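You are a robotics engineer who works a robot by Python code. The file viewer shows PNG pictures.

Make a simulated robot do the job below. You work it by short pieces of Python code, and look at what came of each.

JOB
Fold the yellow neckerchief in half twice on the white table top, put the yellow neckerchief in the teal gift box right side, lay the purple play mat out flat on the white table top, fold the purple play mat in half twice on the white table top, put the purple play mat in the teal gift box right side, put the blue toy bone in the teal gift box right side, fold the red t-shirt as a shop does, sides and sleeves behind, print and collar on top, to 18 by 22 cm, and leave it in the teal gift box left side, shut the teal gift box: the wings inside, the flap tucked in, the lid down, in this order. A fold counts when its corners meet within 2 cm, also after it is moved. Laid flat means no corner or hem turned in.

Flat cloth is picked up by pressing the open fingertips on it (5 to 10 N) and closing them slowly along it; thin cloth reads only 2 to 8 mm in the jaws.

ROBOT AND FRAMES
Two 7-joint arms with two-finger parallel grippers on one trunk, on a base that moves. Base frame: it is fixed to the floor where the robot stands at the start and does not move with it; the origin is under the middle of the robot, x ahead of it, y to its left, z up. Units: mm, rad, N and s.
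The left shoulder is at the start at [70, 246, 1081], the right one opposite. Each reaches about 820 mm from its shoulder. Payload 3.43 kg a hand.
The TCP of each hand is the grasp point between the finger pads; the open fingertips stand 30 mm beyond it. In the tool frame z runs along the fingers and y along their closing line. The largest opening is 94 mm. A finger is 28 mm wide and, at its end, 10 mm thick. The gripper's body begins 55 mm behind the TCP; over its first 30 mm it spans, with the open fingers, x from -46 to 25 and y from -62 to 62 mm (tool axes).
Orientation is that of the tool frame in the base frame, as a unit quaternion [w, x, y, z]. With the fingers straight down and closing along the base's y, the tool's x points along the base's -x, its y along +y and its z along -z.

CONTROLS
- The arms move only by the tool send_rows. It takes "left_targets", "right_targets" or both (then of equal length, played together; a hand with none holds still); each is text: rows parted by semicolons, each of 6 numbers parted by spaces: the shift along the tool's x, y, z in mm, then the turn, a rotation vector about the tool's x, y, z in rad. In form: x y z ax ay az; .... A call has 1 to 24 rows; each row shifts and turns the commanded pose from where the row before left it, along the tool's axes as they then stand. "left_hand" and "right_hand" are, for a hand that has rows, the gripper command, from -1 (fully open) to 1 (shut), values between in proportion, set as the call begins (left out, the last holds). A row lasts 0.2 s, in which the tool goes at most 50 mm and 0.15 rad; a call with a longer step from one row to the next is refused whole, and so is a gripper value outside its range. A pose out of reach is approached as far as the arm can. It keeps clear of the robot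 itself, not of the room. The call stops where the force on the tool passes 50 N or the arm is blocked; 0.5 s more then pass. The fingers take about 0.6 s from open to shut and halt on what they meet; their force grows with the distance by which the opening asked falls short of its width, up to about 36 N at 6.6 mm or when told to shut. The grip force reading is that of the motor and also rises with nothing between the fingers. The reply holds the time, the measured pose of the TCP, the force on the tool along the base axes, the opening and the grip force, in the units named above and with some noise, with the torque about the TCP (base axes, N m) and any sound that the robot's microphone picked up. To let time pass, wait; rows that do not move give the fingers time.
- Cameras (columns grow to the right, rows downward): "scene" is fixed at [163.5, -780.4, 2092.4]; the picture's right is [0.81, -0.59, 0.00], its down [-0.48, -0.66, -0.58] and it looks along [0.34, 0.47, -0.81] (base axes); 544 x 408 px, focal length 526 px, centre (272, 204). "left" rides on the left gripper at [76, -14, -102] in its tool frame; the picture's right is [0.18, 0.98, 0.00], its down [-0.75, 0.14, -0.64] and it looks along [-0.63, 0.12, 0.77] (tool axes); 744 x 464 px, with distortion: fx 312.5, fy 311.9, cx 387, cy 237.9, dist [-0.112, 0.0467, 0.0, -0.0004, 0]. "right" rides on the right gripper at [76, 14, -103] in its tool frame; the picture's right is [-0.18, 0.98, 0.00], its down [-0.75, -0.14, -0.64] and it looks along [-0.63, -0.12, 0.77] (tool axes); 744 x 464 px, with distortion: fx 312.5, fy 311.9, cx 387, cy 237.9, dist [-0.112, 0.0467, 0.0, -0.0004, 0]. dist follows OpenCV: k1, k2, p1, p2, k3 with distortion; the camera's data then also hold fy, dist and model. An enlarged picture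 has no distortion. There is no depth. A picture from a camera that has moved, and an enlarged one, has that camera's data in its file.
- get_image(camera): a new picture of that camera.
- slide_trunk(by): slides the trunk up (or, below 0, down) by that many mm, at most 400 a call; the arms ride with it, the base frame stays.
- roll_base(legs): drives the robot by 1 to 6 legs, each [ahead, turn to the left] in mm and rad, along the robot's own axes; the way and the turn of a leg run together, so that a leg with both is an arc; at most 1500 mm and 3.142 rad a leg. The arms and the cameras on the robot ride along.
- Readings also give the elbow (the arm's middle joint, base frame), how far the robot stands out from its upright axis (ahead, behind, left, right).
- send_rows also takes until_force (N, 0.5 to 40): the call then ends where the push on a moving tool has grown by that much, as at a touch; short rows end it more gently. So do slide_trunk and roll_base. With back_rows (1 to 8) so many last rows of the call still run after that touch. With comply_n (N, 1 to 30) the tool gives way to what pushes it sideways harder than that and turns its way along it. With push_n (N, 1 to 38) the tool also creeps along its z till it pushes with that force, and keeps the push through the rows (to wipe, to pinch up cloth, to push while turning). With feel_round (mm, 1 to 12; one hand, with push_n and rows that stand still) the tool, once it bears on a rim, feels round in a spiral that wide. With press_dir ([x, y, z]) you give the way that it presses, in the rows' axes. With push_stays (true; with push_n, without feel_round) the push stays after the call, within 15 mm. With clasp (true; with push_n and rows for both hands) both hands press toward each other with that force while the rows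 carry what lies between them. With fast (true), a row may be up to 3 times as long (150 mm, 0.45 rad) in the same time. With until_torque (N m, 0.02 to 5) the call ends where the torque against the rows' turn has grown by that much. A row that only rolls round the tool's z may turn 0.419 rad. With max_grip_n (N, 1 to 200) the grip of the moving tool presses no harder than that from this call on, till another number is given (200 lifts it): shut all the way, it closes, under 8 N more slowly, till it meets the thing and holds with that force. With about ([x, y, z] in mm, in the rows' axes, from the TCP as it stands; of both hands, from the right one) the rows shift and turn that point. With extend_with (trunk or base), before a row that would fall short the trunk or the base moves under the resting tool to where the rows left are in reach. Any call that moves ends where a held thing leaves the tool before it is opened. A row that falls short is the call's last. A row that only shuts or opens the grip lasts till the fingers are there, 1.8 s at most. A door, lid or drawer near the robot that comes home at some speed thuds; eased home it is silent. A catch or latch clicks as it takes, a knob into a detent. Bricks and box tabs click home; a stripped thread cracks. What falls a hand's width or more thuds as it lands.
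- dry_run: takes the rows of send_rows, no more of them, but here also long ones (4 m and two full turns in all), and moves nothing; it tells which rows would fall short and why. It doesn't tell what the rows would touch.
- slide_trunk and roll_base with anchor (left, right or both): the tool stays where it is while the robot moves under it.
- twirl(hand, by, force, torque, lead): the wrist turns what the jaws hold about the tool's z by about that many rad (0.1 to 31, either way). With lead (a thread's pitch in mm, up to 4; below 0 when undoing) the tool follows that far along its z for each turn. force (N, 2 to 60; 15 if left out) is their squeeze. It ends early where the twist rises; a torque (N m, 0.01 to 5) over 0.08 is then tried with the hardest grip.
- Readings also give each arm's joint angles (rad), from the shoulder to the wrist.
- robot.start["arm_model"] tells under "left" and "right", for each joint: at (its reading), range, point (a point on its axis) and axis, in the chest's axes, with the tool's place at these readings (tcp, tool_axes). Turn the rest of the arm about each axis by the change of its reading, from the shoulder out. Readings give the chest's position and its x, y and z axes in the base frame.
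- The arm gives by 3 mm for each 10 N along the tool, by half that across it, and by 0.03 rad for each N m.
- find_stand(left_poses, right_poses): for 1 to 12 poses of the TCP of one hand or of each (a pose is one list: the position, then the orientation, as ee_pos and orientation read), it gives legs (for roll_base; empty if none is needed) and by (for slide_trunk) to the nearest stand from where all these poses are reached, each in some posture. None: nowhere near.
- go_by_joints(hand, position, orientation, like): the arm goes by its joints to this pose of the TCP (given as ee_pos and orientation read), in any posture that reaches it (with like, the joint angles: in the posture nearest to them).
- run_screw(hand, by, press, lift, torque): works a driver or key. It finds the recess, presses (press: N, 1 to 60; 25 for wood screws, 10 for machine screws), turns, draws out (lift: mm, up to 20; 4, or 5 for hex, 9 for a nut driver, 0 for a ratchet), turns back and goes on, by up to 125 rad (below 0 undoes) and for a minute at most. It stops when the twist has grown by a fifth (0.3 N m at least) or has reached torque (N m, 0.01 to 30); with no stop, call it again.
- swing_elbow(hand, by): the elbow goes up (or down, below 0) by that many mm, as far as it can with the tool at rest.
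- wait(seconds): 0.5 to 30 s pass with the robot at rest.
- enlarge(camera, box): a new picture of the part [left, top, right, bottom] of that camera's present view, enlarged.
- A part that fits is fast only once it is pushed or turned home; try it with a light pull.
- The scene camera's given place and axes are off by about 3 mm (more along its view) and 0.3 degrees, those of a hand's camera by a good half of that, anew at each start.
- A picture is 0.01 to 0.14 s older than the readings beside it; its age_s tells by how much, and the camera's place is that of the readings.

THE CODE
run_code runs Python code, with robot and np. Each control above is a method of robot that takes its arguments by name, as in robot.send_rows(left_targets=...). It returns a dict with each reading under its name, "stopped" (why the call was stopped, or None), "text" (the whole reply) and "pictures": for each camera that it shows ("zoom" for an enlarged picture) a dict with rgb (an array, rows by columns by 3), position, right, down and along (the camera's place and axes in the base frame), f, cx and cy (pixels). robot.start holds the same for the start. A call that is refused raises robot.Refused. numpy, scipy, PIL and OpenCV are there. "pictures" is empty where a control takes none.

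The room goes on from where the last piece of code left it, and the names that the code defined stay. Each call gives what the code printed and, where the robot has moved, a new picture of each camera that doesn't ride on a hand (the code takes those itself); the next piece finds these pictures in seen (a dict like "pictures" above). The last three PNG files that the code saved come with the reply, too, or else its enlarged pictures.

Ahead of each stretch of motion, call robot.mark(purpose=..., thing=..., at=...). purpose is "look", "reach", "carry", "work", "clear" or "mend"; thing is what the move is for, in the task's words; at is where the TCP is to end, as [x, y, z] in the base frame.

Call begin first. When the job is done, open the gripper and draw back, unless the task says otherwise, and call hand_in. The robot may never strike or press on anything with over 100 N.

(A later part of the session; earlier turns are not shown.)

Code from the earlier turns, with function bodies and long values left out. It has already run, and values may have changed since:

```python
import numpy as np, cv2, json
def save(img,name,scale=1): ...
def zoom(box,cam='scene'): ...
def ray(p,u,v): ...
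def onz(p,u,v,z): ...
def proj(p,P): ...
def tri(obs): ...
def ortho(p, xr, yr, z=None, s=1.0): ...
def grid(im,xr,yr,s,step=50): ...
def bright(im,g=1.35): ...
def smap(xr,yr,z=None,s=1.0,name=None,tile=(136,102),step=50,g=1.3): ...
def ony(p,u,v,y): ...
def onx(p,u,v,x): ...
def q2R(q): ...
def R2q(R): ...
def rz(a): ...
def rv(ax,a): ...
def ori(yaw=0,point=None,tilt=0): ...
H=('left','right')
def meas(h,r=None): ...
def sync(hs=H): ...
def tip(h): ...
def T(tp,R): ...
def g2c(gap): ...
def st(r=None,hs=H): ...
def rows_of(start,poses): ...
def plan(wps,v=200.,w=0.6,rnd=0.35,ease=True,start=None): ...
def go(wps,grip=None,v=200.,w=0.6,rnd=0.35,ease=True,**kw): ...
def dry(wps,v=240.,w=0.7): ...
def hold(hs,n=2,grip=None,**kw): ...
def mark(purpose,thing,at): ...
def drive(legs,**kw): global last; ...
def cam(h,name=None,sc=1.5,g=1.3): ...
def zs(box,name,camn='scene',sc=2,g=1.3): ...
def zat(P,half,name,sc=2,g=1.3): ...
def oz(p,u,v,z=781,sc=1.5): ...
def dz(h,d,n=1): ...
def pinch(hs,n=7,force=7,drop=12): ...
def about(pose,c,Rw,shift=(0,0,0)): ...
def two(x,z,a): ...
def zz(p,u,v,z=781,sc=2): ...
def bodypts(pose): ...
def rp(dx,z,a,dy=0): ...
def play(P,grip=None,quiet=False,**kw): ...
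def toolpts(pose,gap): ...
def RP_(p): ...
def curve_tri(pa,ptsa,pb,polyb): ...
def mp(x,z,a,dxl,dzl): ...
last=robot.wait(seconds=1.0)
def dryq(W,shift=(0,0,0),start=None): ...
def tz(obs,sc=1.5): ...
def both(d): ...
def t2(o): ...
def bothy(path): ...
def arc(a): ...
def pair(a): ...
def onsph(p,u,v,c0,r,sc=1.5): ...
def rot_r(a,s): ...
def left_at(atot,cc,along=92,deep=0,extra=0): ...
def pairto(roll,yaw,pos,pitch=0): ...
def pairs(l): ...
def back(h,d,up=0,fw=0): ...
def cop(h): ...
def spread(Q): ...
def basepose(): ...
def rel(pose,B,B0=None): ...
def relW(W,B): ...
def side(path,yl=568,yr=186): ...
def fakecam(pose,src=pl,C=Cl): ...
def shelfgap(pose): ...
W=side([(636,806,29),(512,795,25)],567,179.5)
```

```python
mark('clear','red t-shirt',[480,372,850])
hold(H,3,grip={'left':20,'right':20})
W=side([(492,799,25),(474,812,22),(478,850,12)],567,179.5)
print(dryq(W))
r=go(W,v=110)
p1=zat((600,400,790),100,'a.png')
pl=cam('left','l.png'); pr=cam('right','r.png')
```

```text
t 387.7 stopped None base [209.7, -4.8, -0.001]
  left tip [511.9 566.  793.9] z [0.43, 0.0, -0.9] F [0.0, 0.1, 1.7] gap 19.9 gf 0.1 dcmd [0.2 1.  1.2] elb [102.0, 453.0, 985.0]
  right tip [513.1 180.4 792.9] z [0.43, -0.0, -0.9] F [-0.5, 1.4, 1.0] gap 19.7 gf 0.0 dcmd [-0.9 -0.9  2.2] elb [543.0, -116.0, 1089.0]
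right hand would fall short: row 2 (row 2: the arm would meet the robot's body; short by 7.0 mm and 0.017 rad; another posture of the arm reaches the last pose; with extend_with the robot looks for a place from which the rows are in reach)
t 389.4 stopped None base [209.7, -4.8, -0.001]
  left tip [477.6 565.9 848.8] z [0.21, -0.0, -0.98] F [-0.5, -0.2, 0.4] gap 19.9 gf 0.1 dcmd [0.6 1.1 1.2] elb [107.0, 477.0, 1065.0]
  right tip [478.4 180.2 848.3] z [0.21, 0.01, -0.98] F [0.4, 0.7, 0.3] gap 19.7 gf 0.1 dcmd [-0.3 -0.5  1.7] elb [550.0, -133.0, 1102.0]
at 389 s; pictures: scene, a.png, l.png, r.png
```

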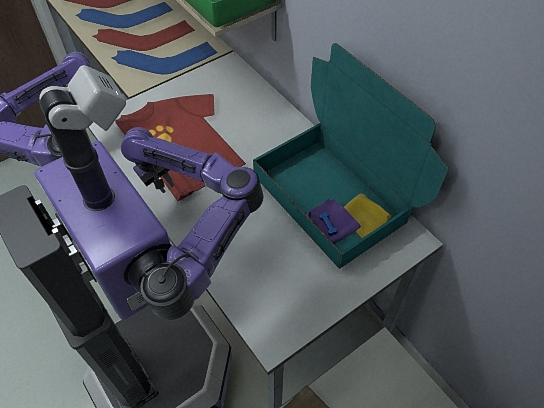

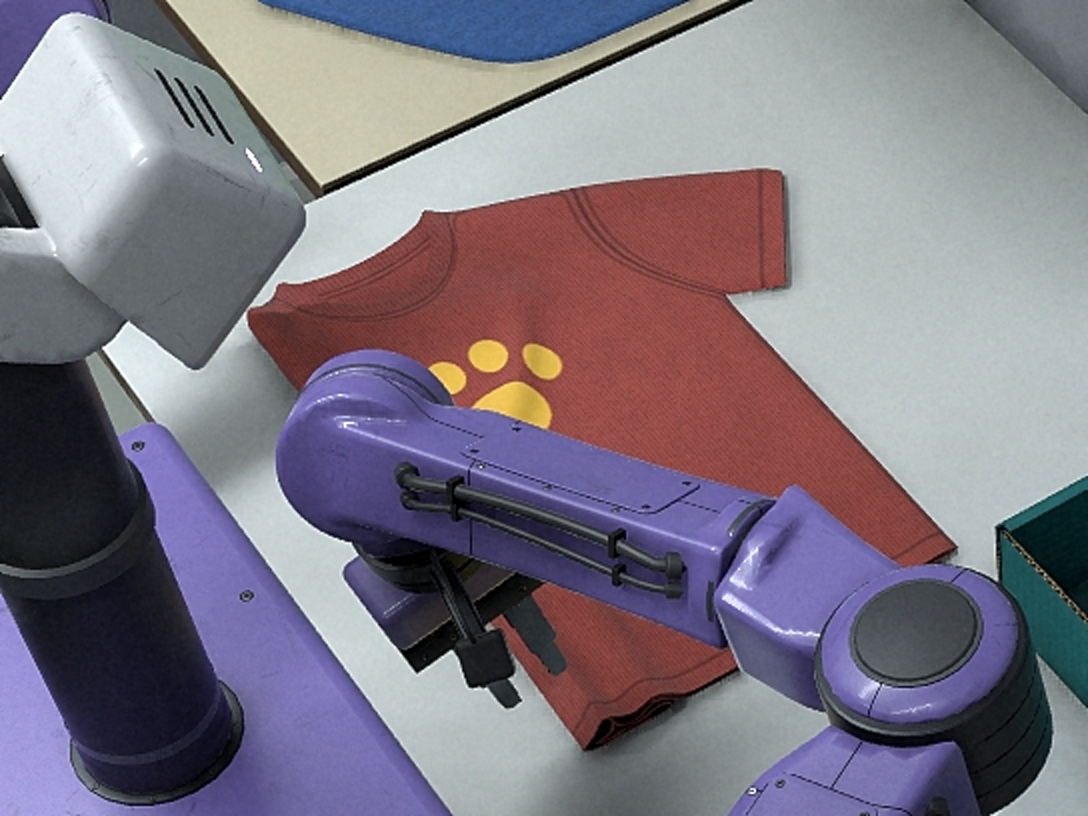

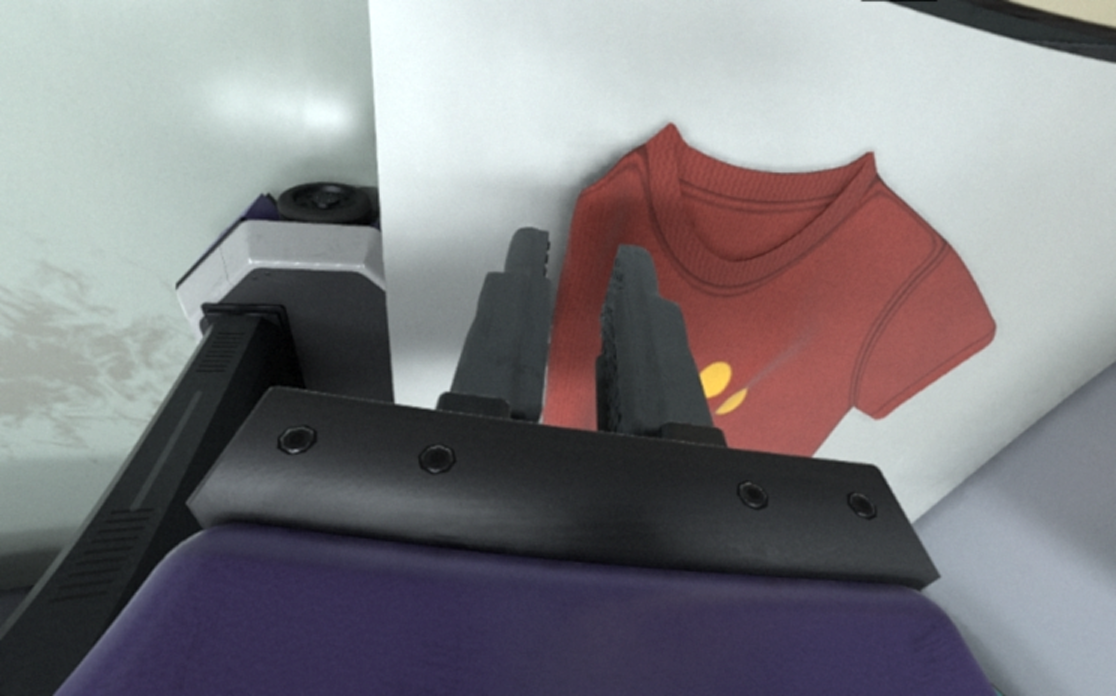

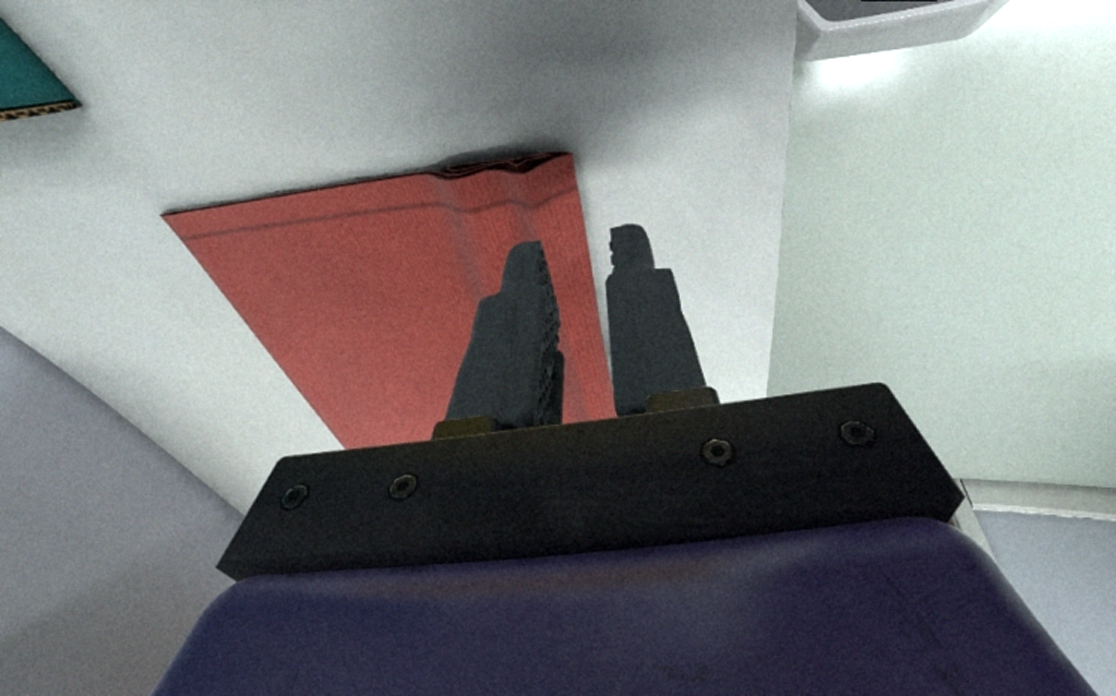

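```python
xr=(440,880); yr=(120,650)
smap(xr,yr,z=783,s=2.0,name='m.png')
for h,p in (('l',pl),('r',pr)):
    im,m=ortho(p,xr,yr,784,2.0); save(grid(bright(im,1.3),xr,yr,2.0,50),h+'o.png')
print('L near fold shoulder',oz(pl,582,190,787),'near edge',oz(pl,545,400,785),'neck pts',oz(pl,671,124,786),oz(pl,873,153,783),'sleeve tip',oz(pl,997,328,783),oz(pl,878,418,783),'armpit',oz(pl,853,408,783))
print('R near fold hem',oz(pr,572,153,785),'edge',oz(pr,611,410,785),'far hem',oz(pr,162,214,782),'far edge',oz(pr,340,445,782),'panel edge',oz(pr,441,173,784))
```

```text
L near fold shoulder [489.8 572.1 787. ] near edge [492.8 442.5 785. ] neck pts [521.5 603.7 786. ] [630.8 607.5 783. ] sleeve tip [834. 507. 783.] [787.5 407.7 783. ] armpit [748.3 422.1 783. ]
R near fold hem [492.1 159.  785. ] edge [499.3 314.  785. ] far hem [747.8 157.8 782. ] far edge [750.9 374.3 782. ] panel edge [554.5 159.8 784. ]
at 389 s; pictures: m.png, lo.png, ro.png
```

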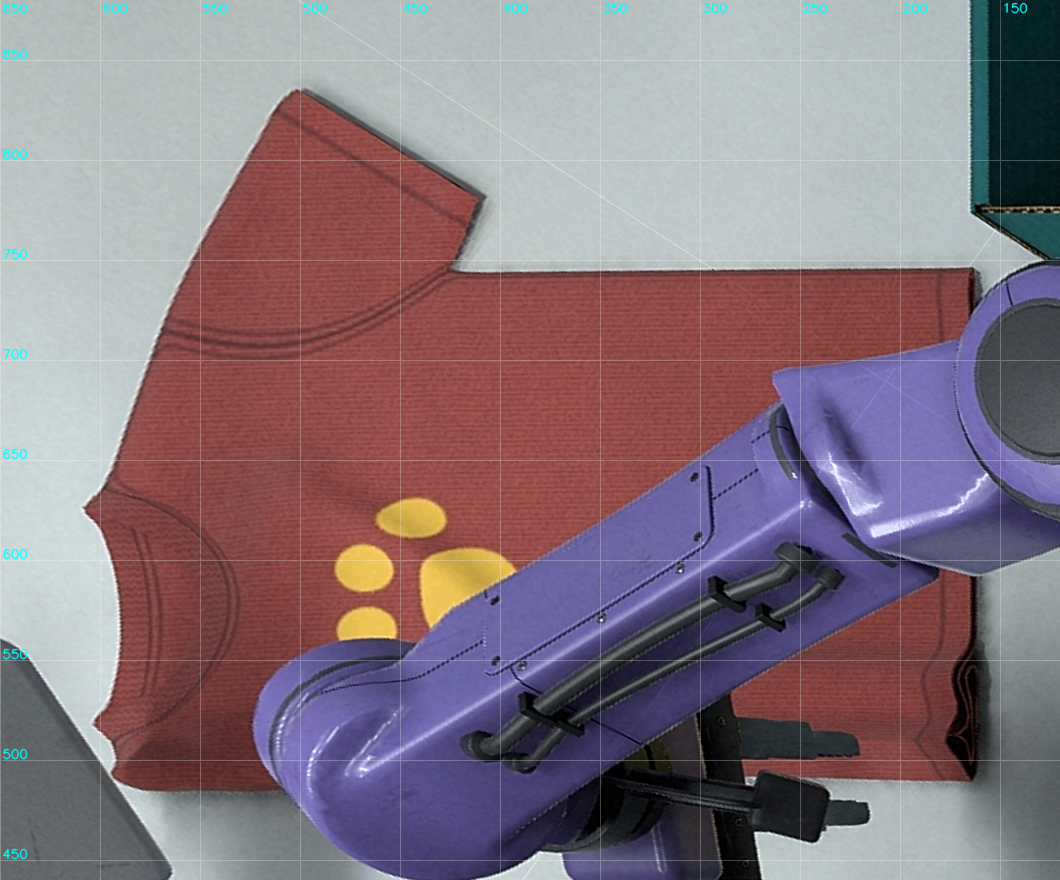

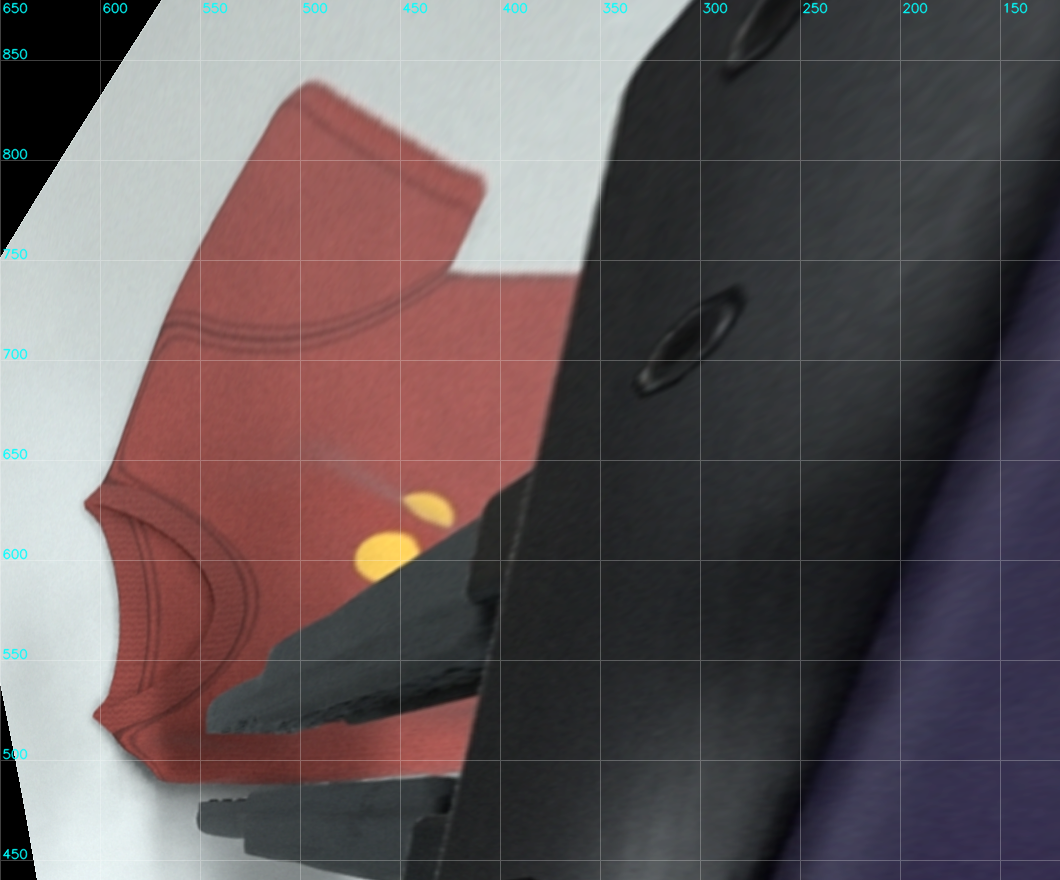

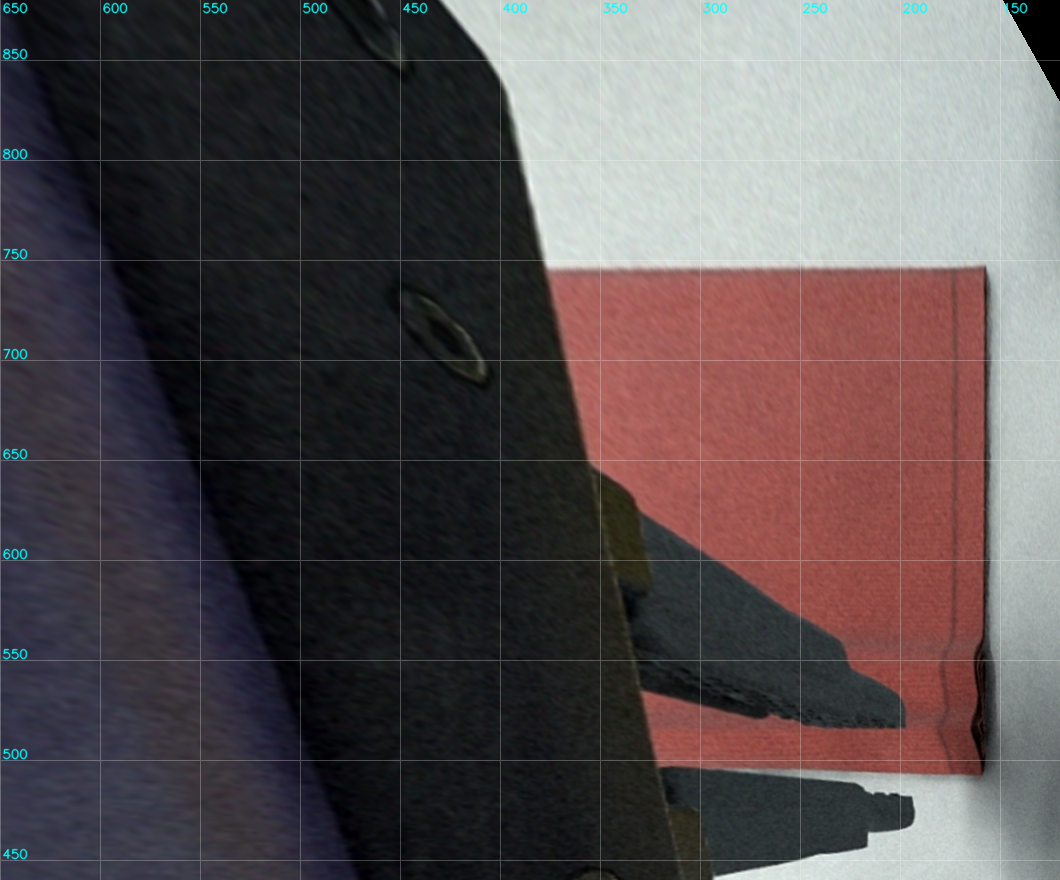

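```python
Wf=side([(675,825,0),(675,783,0),(640,850,-10),(540,925,-30),(468,942,-40),(515,915,-38),(655,796,-25)],562,180)
def shd(B):
    c,s=np.cos(np.radians(B[2])),np.sin(np.radians(B[2]))
    return {h:np.array([B[0]+70*c-y*s,B[1]+70*s+y*c,1081]) for h,y in(('left',246),('right',-246))}
def wd(W,B):
    S_=shd(B); return {h:[int(np.linalg.norm(p-190*R[:,2]-S_[h])) for p,R in W[h]] for h in W}
for B in ([318,28,30],[318,30,33],[330,33,33],[300,25,30]):
    print(B,wd(Wf,B)); print(dryq(relW(Wf,B)))
print([round(shelfgap(q)) for q in Wf['left']])
```

```text
[318, 28, 30] {'left': [508, 513, 510, 488, 455, 487, 575], 'right': [374, 380, 374, 363, 348, 362, 420]}
every row is in reach
[318, 30, 33] {'left': [520, 525, 522, 499, 466, 498, 587], 'right': [359, 366, 359, 349, 334, 347, 406]}
every row is in reach
[330, 33, 33] {'left': [508, 513, 510, 488, 455, 487, 575], 'right': [351, 358, 351, 341, 328, 340, 396]}
every row is in reach
[300, 25, 30] {'left': [525, 529, 527, 504, 471, 503, 592], 'right': [385, 391, 385, 373, 357, 372, 433]}
every row is in reach
[79, 100, 68, 92, 133, 92, 59]
at 389 s; pictures: scene
```

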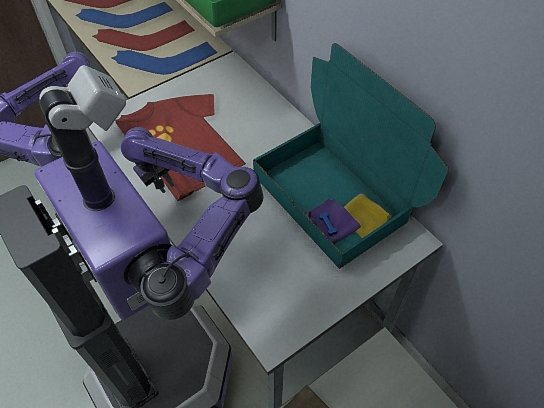

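```python
mark('reach','red t-shirt: far fold line',[675,371,815])
W=side([(675,822,0)],562,180)
txt=dryq(W); print(txt)
if 'every row' in txt:
    go(W,grip={'left':54,'right':54},v=200)
    drive([[111,0.56]],anchor='both')
    print(basepose())
    p1=zat((600,400,790),100,'a.png')
    pl=cam('left','l.png'); pr=cam('right','r.png')
```

```text
every row is in reach
t 391.6 stopped None base [209.7, -4.8, -0.001]
  left tip [675.1 561.2 821.7] z [0.0, -0.0, -1.0] F [-1.0, -0.3, 0.7] gap 54.0 gf 0.1 dcmd [0.  0.8 0.3] elb [341.0, 531.0, 1078.0]
  right tip [676.  179.9 820.4] z [0.0, 0.0, -1.0] F [0.6, 0.2, 0.0] gap 53.8 gf 0.1 dcmd [-1.   0.1  1.6] elb [548.0, -131.0, 1049.0]
t 397.0 stopped None base [317.3, 28.3, 0.561]
  left tip [675.1 560.7 821.7] z [0.0, 0.0, -1.0] F [-0.6, 0.8, 0.6] gap 54.0 gf 0.0 dcmd [0. 0. 0.] elb [341.0, 551.0, 1077.0]
  right tip [675.7 179.6 820.8] z [0.0, 0.0, -1.0] F [0.9, 0.4, 0.1] gap 53.8 gf 0.0 dcmd [0. 0. 0.] elb [798.0, -132.0, 1071.0]
[318.2  29.8  32. ]
at 397 s; pictures: scene, a.png, l.png, r.png
```

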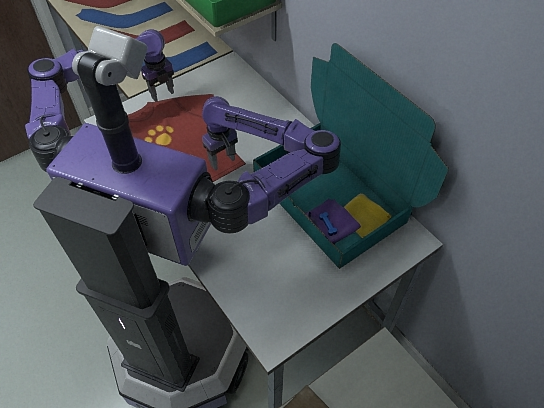

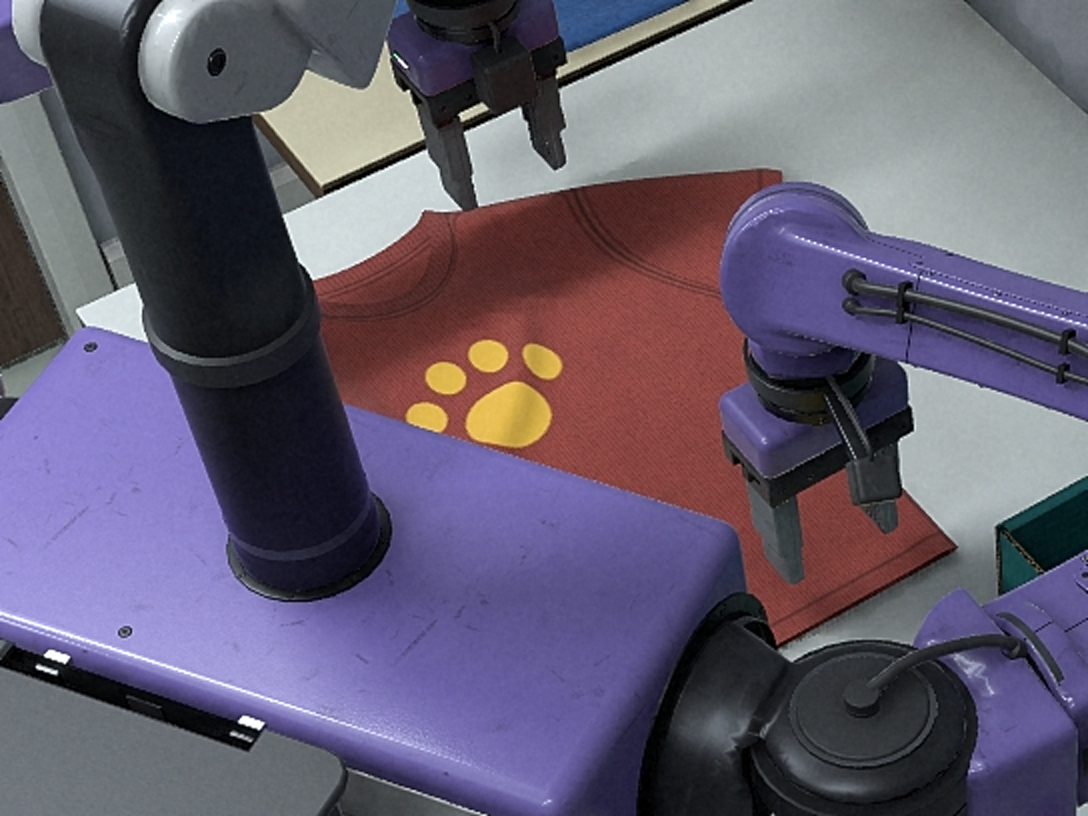

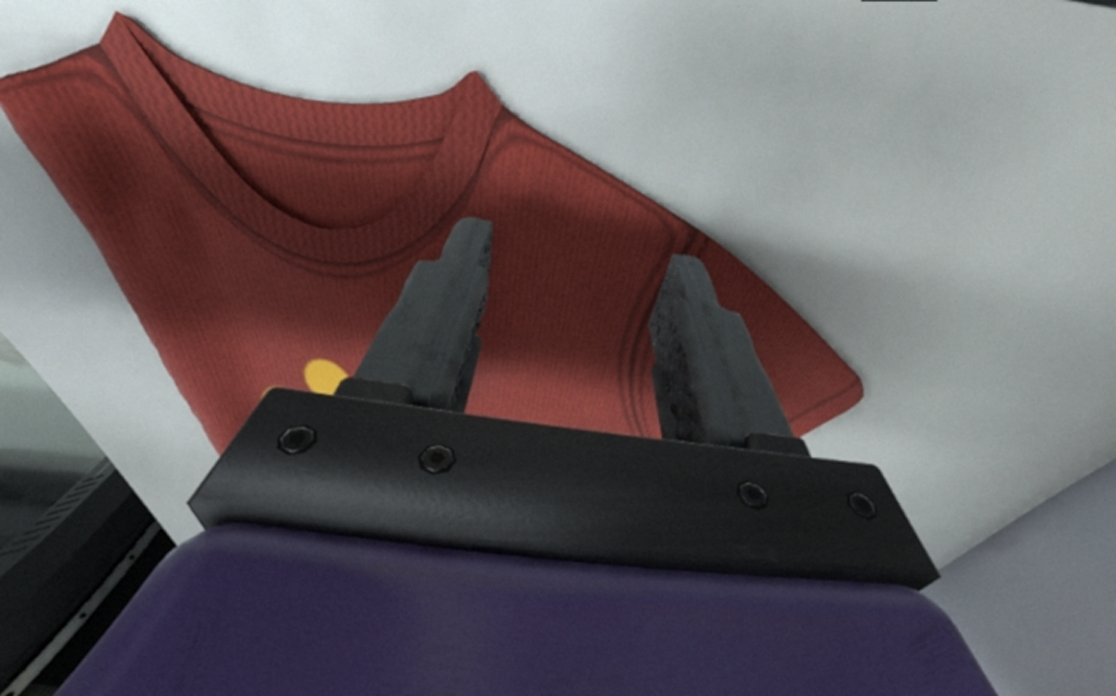

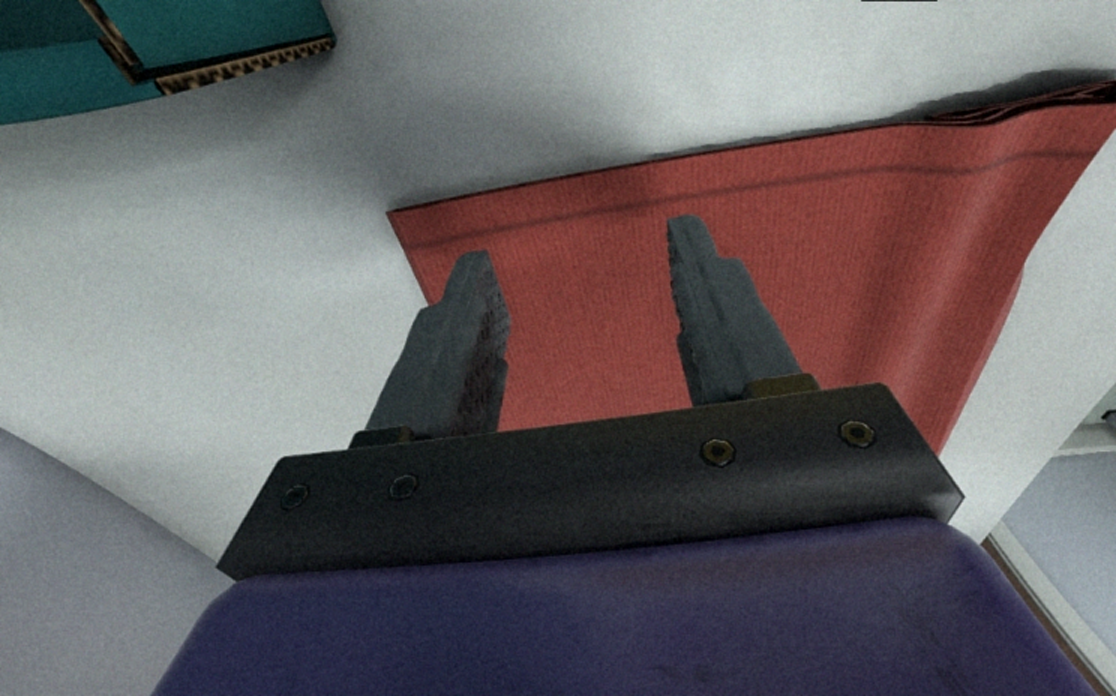

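```python
xr=(440,880); yr=(120,650)
for h,p in (('l',pl),('r',pr)):
    im,m=ortho(p,xr,yr,783,2.0); save(grid(bright(im,1.3),xr,yr,2.0,50),h+'o.png')
print('L neck',oz(pl,118,12,788),oz(pl,476,71,783),'seam',oz(pl,600,162,782),'near',oz(pl,0,85,786),oz(pl,220,450,785))
print('R far hem',oz(pr,387,212,782),'near',oz(pr,1025,258,785),oz(pr,940,450,784))
```

```text
L neck [527.2 604.8 788. ] [631.1 608.2 783. ] seam [676.8 586.5 782. ] near [481.8 575.2 786. ] [487.5 384.4 785. ]
R far hem [749.2 158.8 782. ] near [493.1 223.1 785. ] [486.9 356.3 784. ]
at 397 s; pictures: lo.png, ro.png
```

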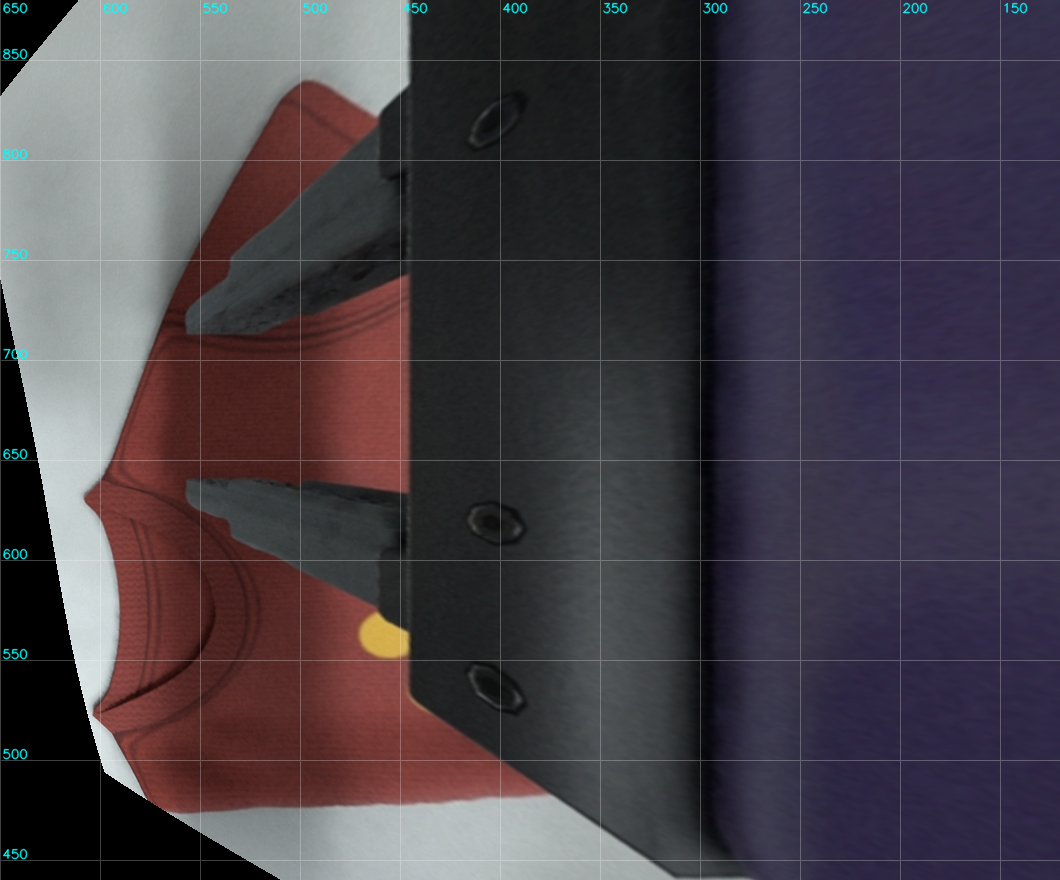

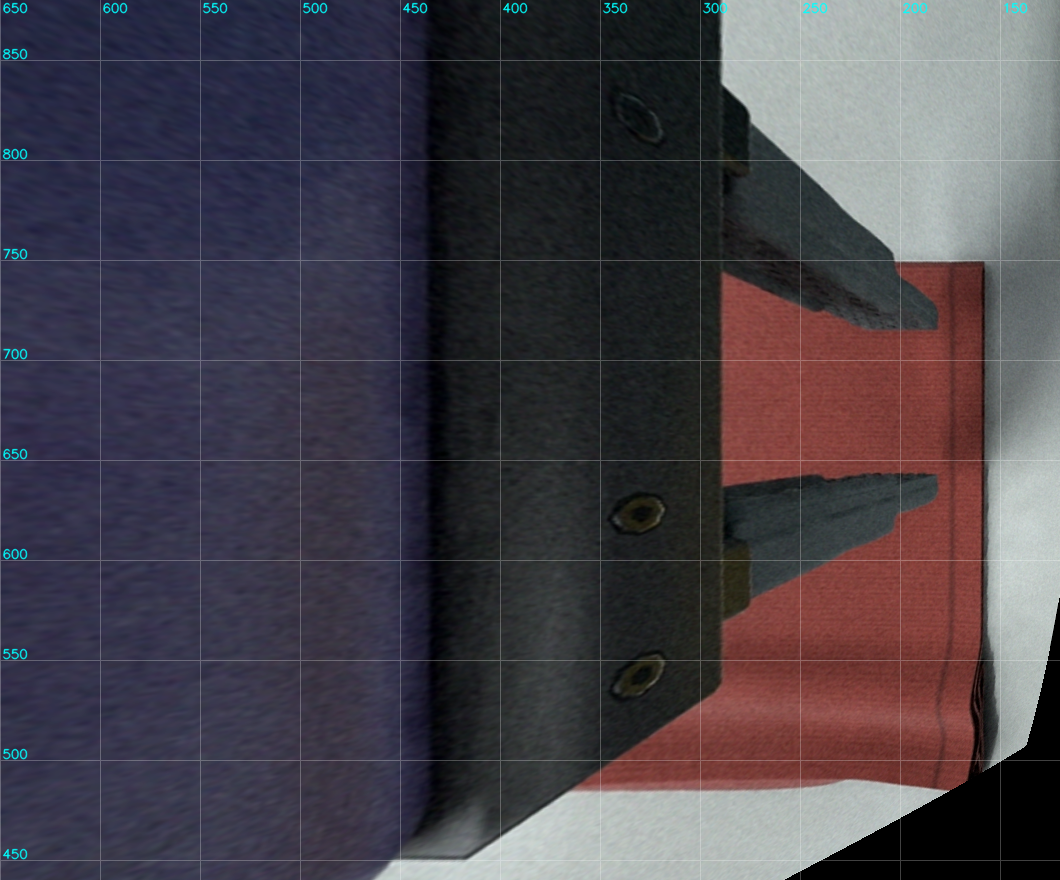

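```python
mark('reach','red t-shirt: far fold line',[675,371,783])
go({'left':[T((674,563,791),ori(-90))],'right':[T((676.5,180,791),ori(90))]},v=100,quiet=True)
play({h:dz(h,[0,0,-12],4) for h in H},until_force=4,quiet=True)
print('touch',[tip(h) for h in H],last['stopped'])
hold(H,3,push_n=9,quiet=True); st()
mark('work','red t-shirt: pinch the far fold line',[653,371,782])
P={h:dz(h,[-22,0,0],2)+dz(h,[-22,0,0],1)*5 for h in H}
play(P,grip={h:0 for h in H},push_n=9,max_grip_n=30)
pl=cam('left','l.png'); pr=cam('right','r.png')
p1=zat((600,400,790),100,'a.png')
```

```text
touch [array([674. , 562.6, 782.9]), array([676. , 179.7, 783.2])] stopped in row 4 (right hand): the force on the tool changed by as much as was asked; the commanded pose now lies on the row's line, as far along as the tool got
t 400.5 stopped None base [317.3, 28.3, 0.561]
  left tip [674.2 562.6 782.2] z [0.0, 0.0, -1.0] F [-0.1, 1.3, 7.9] gap 54.0 gf 0.0 dcmd [0. 0. 0.] elb [344.0, 549.0, 1063.0]
  right tip [676.1 179.8 782.7] z [0.01, 0.0, -1.0] F [1.3, 0.5, 6.9] gap 53.8 gf 0.1 dcmd [0. 0. 0.] elb [797.0, -130.0, 1049.0]
t 402.5 stopped None base [317.3, 28.3, 0.561]
  left tip [651.2 562.9 782.2] z [0.0, -0.0, -1.0] F [-0.1, 0.8, 7.9] gap 3.8 gf 36.1 dcmd [0. 0. 0.] elb [322.0, 556.0, 1066.0]
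  right tip [654.1 179.6 782.6] z [0.0, 0.0, -1.0] F [0.8, -0.3, 8.3] gap 4.3 gf 36.0 dcmd [0. 0. 0.] elb [796.0, -120.0, 1051.0]
at 403 s; pictures: scene, l.png, r.png, a.png
```

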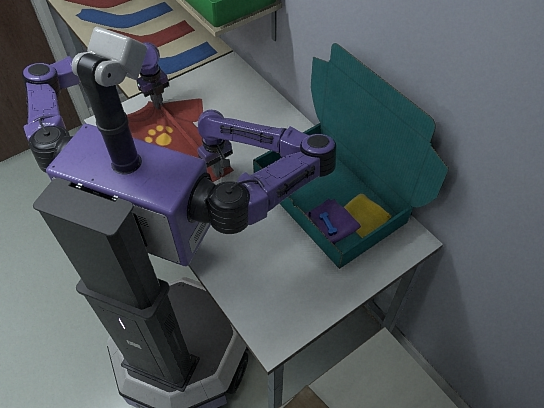

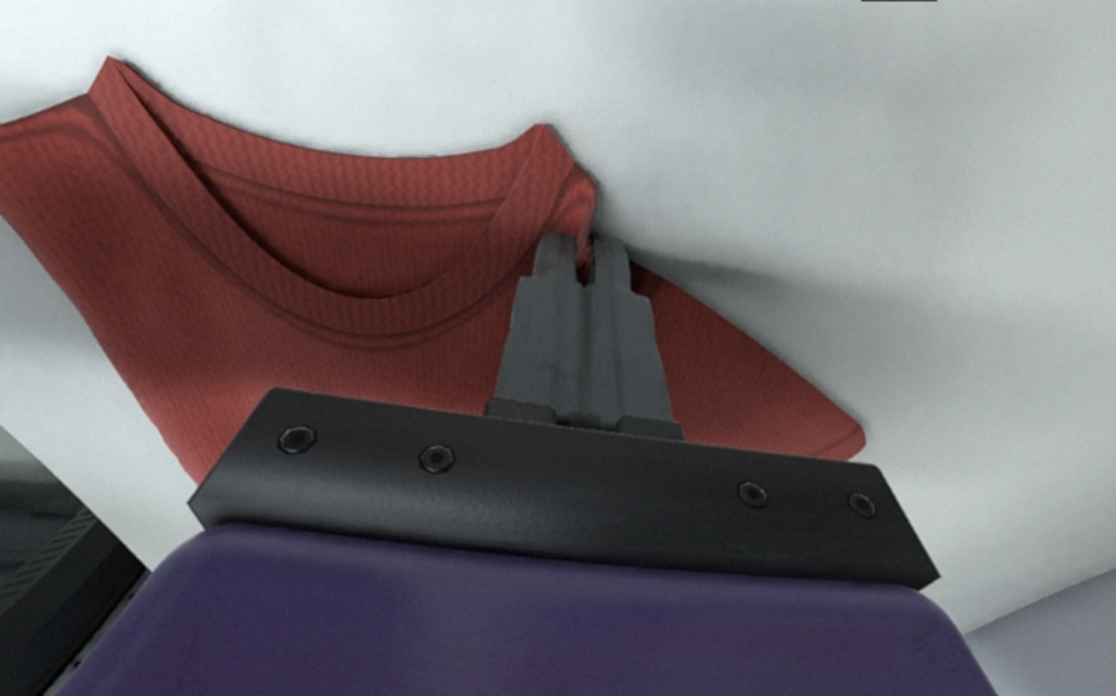

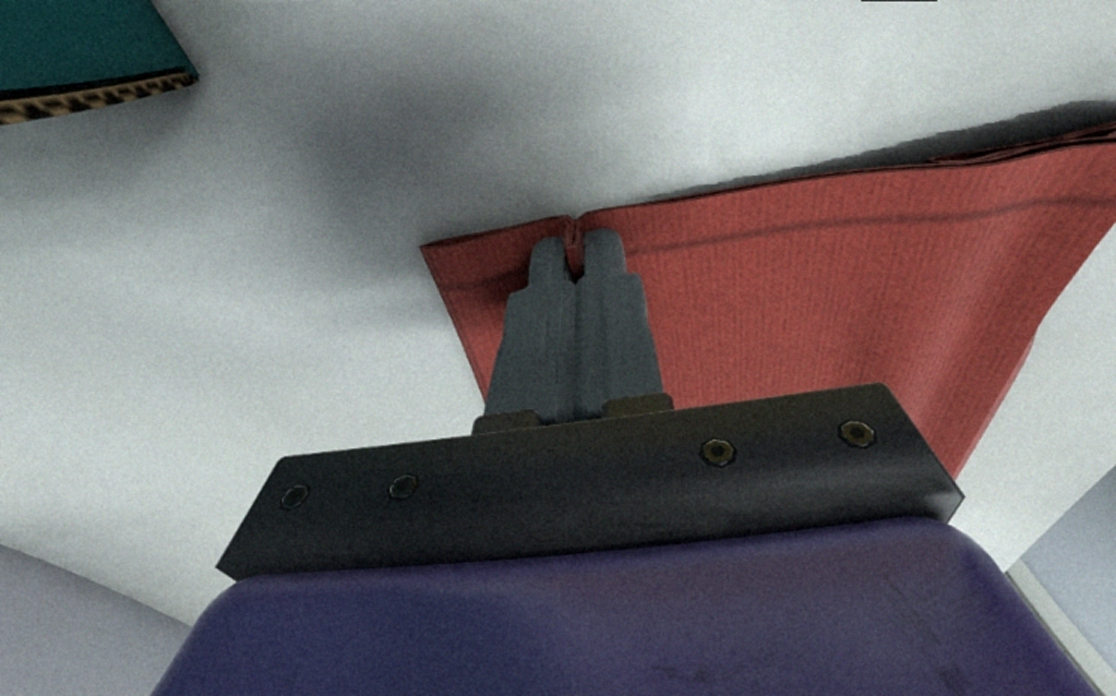

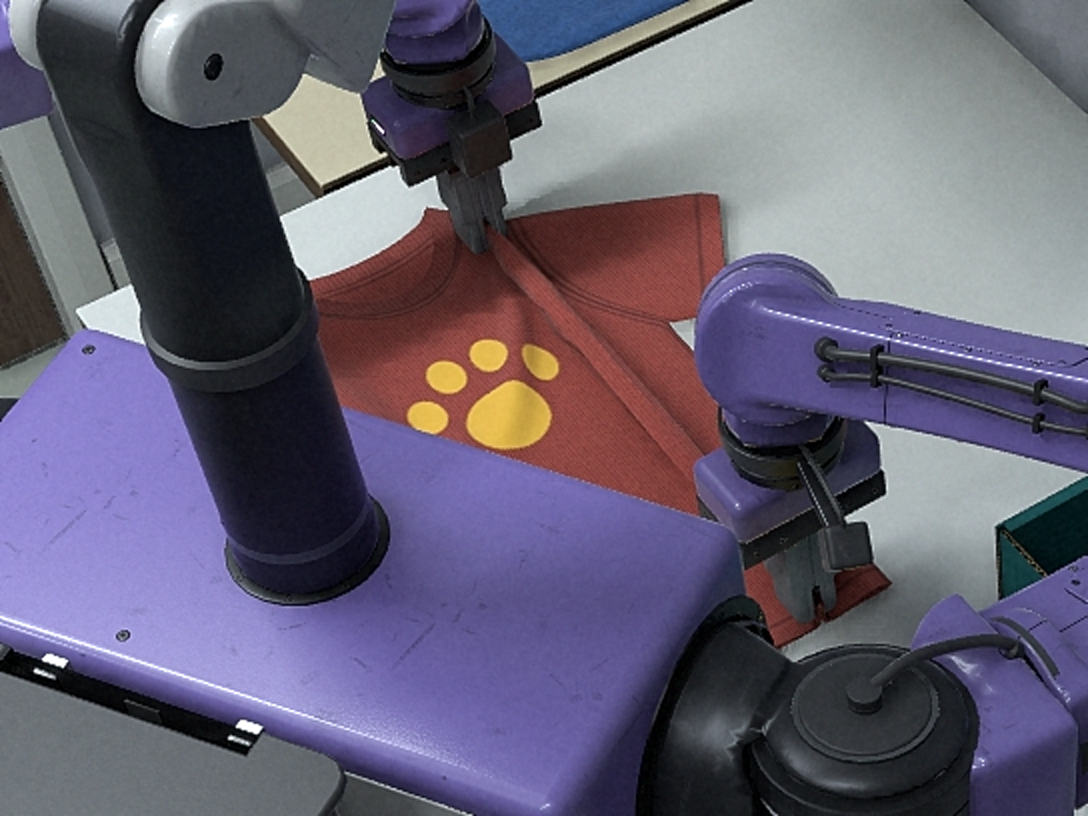

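```python
def side2(path,yl,yr,dl=-1.2,dr=1.2): return {'left':[T((x+dl,yl,z),ori(-90,(1,0),p)) for x,z,p in path],'right':[T((x+dr,yr,z),ori(90,(1,0),p)) for x,z,p in path]}
mark('work','red t-shirt: fold the far side and sleeve behind',[478,371,932])
W=side2([(640,826,-5),(560,903,-25),(478,932,-35)],565.5,177.5)
txt=dryq(W); print(txt)
if 'every row' in txt:
    go(W,v=110)
    pl=cam('left','l.png'); pr=cam('right','r.png')
    p1=zat((560,400,830),100,'a.png')
```

```text
every row is in reach
t 405.5 stopped None base [317.3, 28.3, 0.561]
  left tip [478.4 565.7 928.2] z [-0.58, 0.0, -0.82] F [1.5, 0.5, 0.0] gap 3.6 gf 36.3 dcmd [-1.7 -0.2  3.9] elb [277.0, 549.0, 1177.0]
  right tip [479.7 177.6 929. ] z [-0.57, 0.0, -0.82] F [2.4, 0.3, -0.5] gap 4.1 gf 35.9 dcmd [-0.5 -0.1  3. ] elb [795.0, -98.0, 1074.0]
at 407 s; pictures: scene, l.png, r.png, a.png
```

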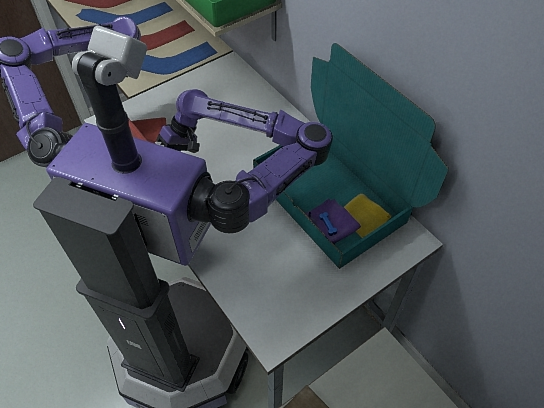

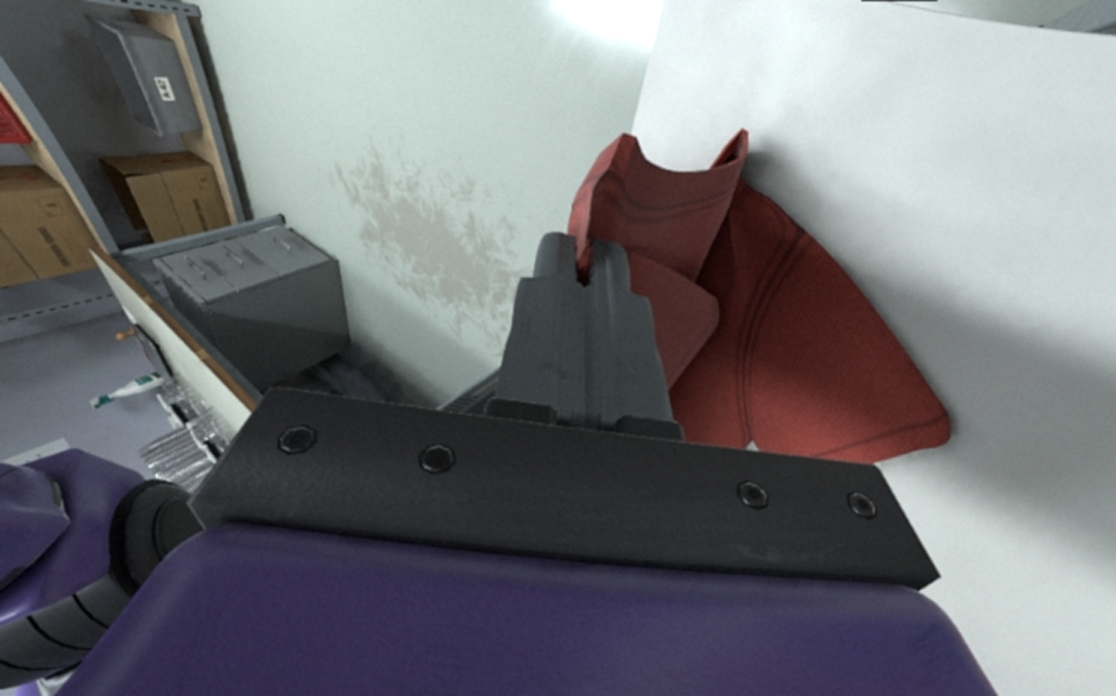

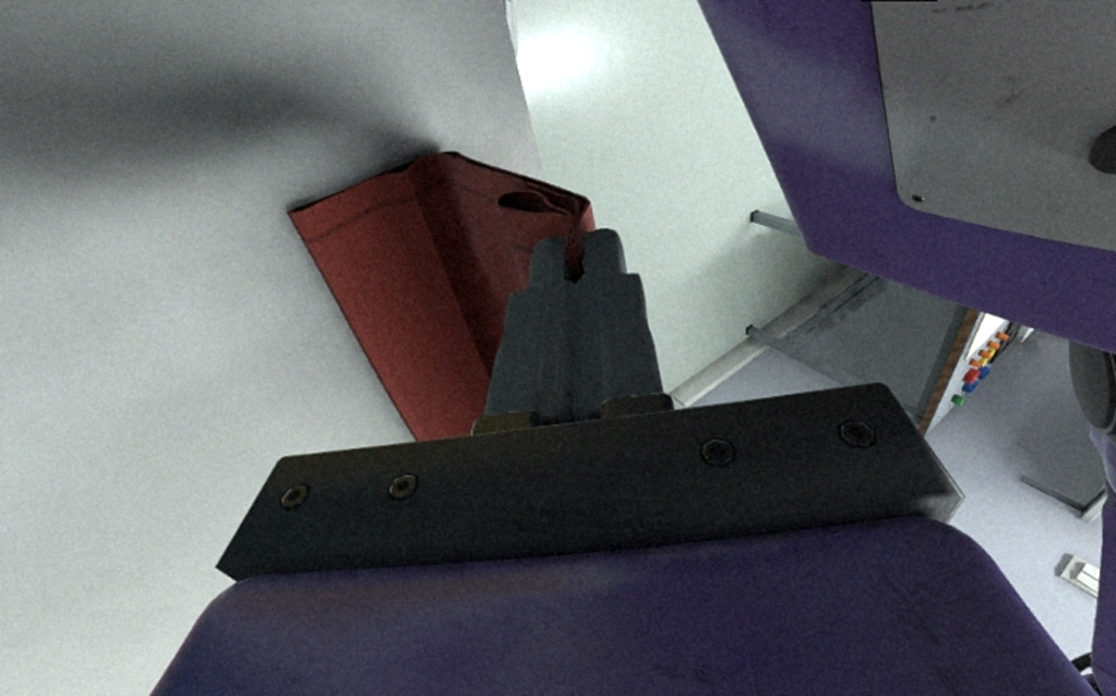

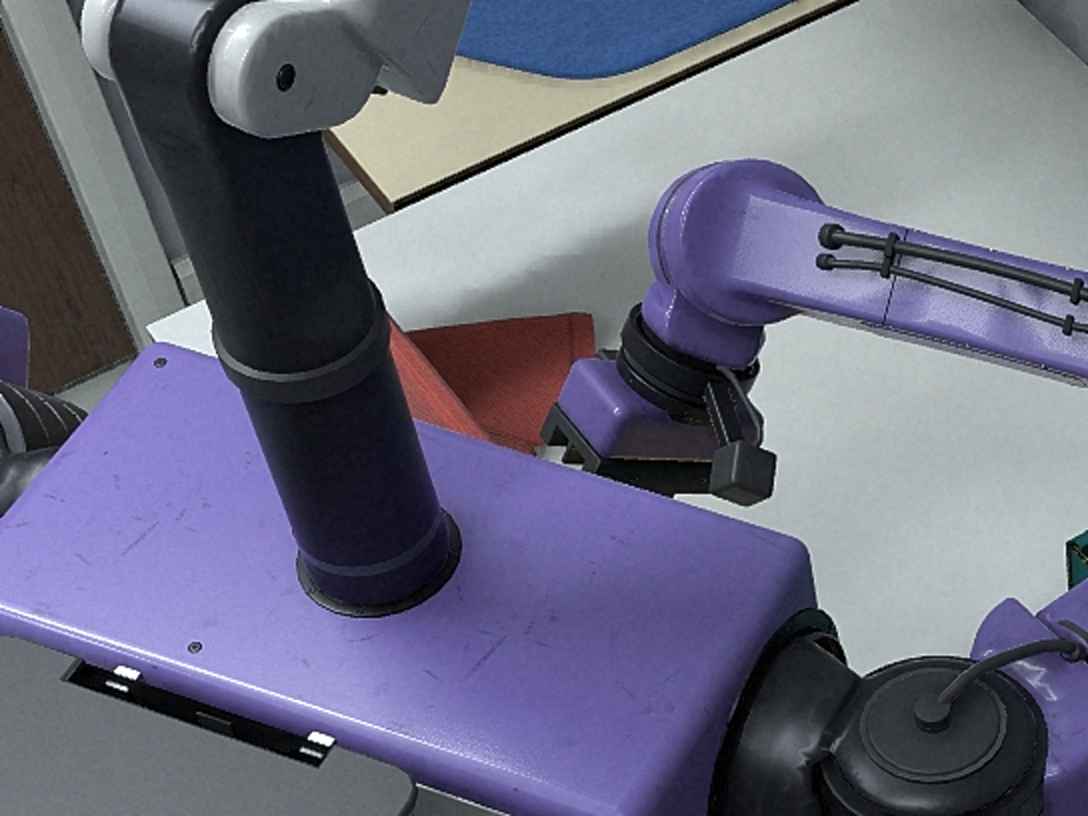

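```python
def oy(p,u,v,y,sc=1.5): return ony(p,(u+0.5)/sc-0.5,(v+0.5)/sc-0.5,y)
for y in (490,500,510): print(y,oy(pl,718,322,y),oy(pl,716,298,y+12))
print('near sleeve tip',oz(pl,948,440,782),'near panel hem corner',oz(pr,288,212,782),'crook',oz(pr,412,162,783))
zs([400,80,560,300],'z.png',camn='left',g=2.0)
```

```text
490 [500.6 490.  783.2] [492.6 502.  778.7]
500 [503.4 500.  800.5] [496.2 512.  797.8]
510 [506.2 510.  817.7] [499.8 522.  816.8]
near sleeve tip [643.  491.3 782. ] near panel hem corner [549.8 159.4 782. ] crook [483.3 158.8 783. ]
at 407 s; pictures: z.png
```

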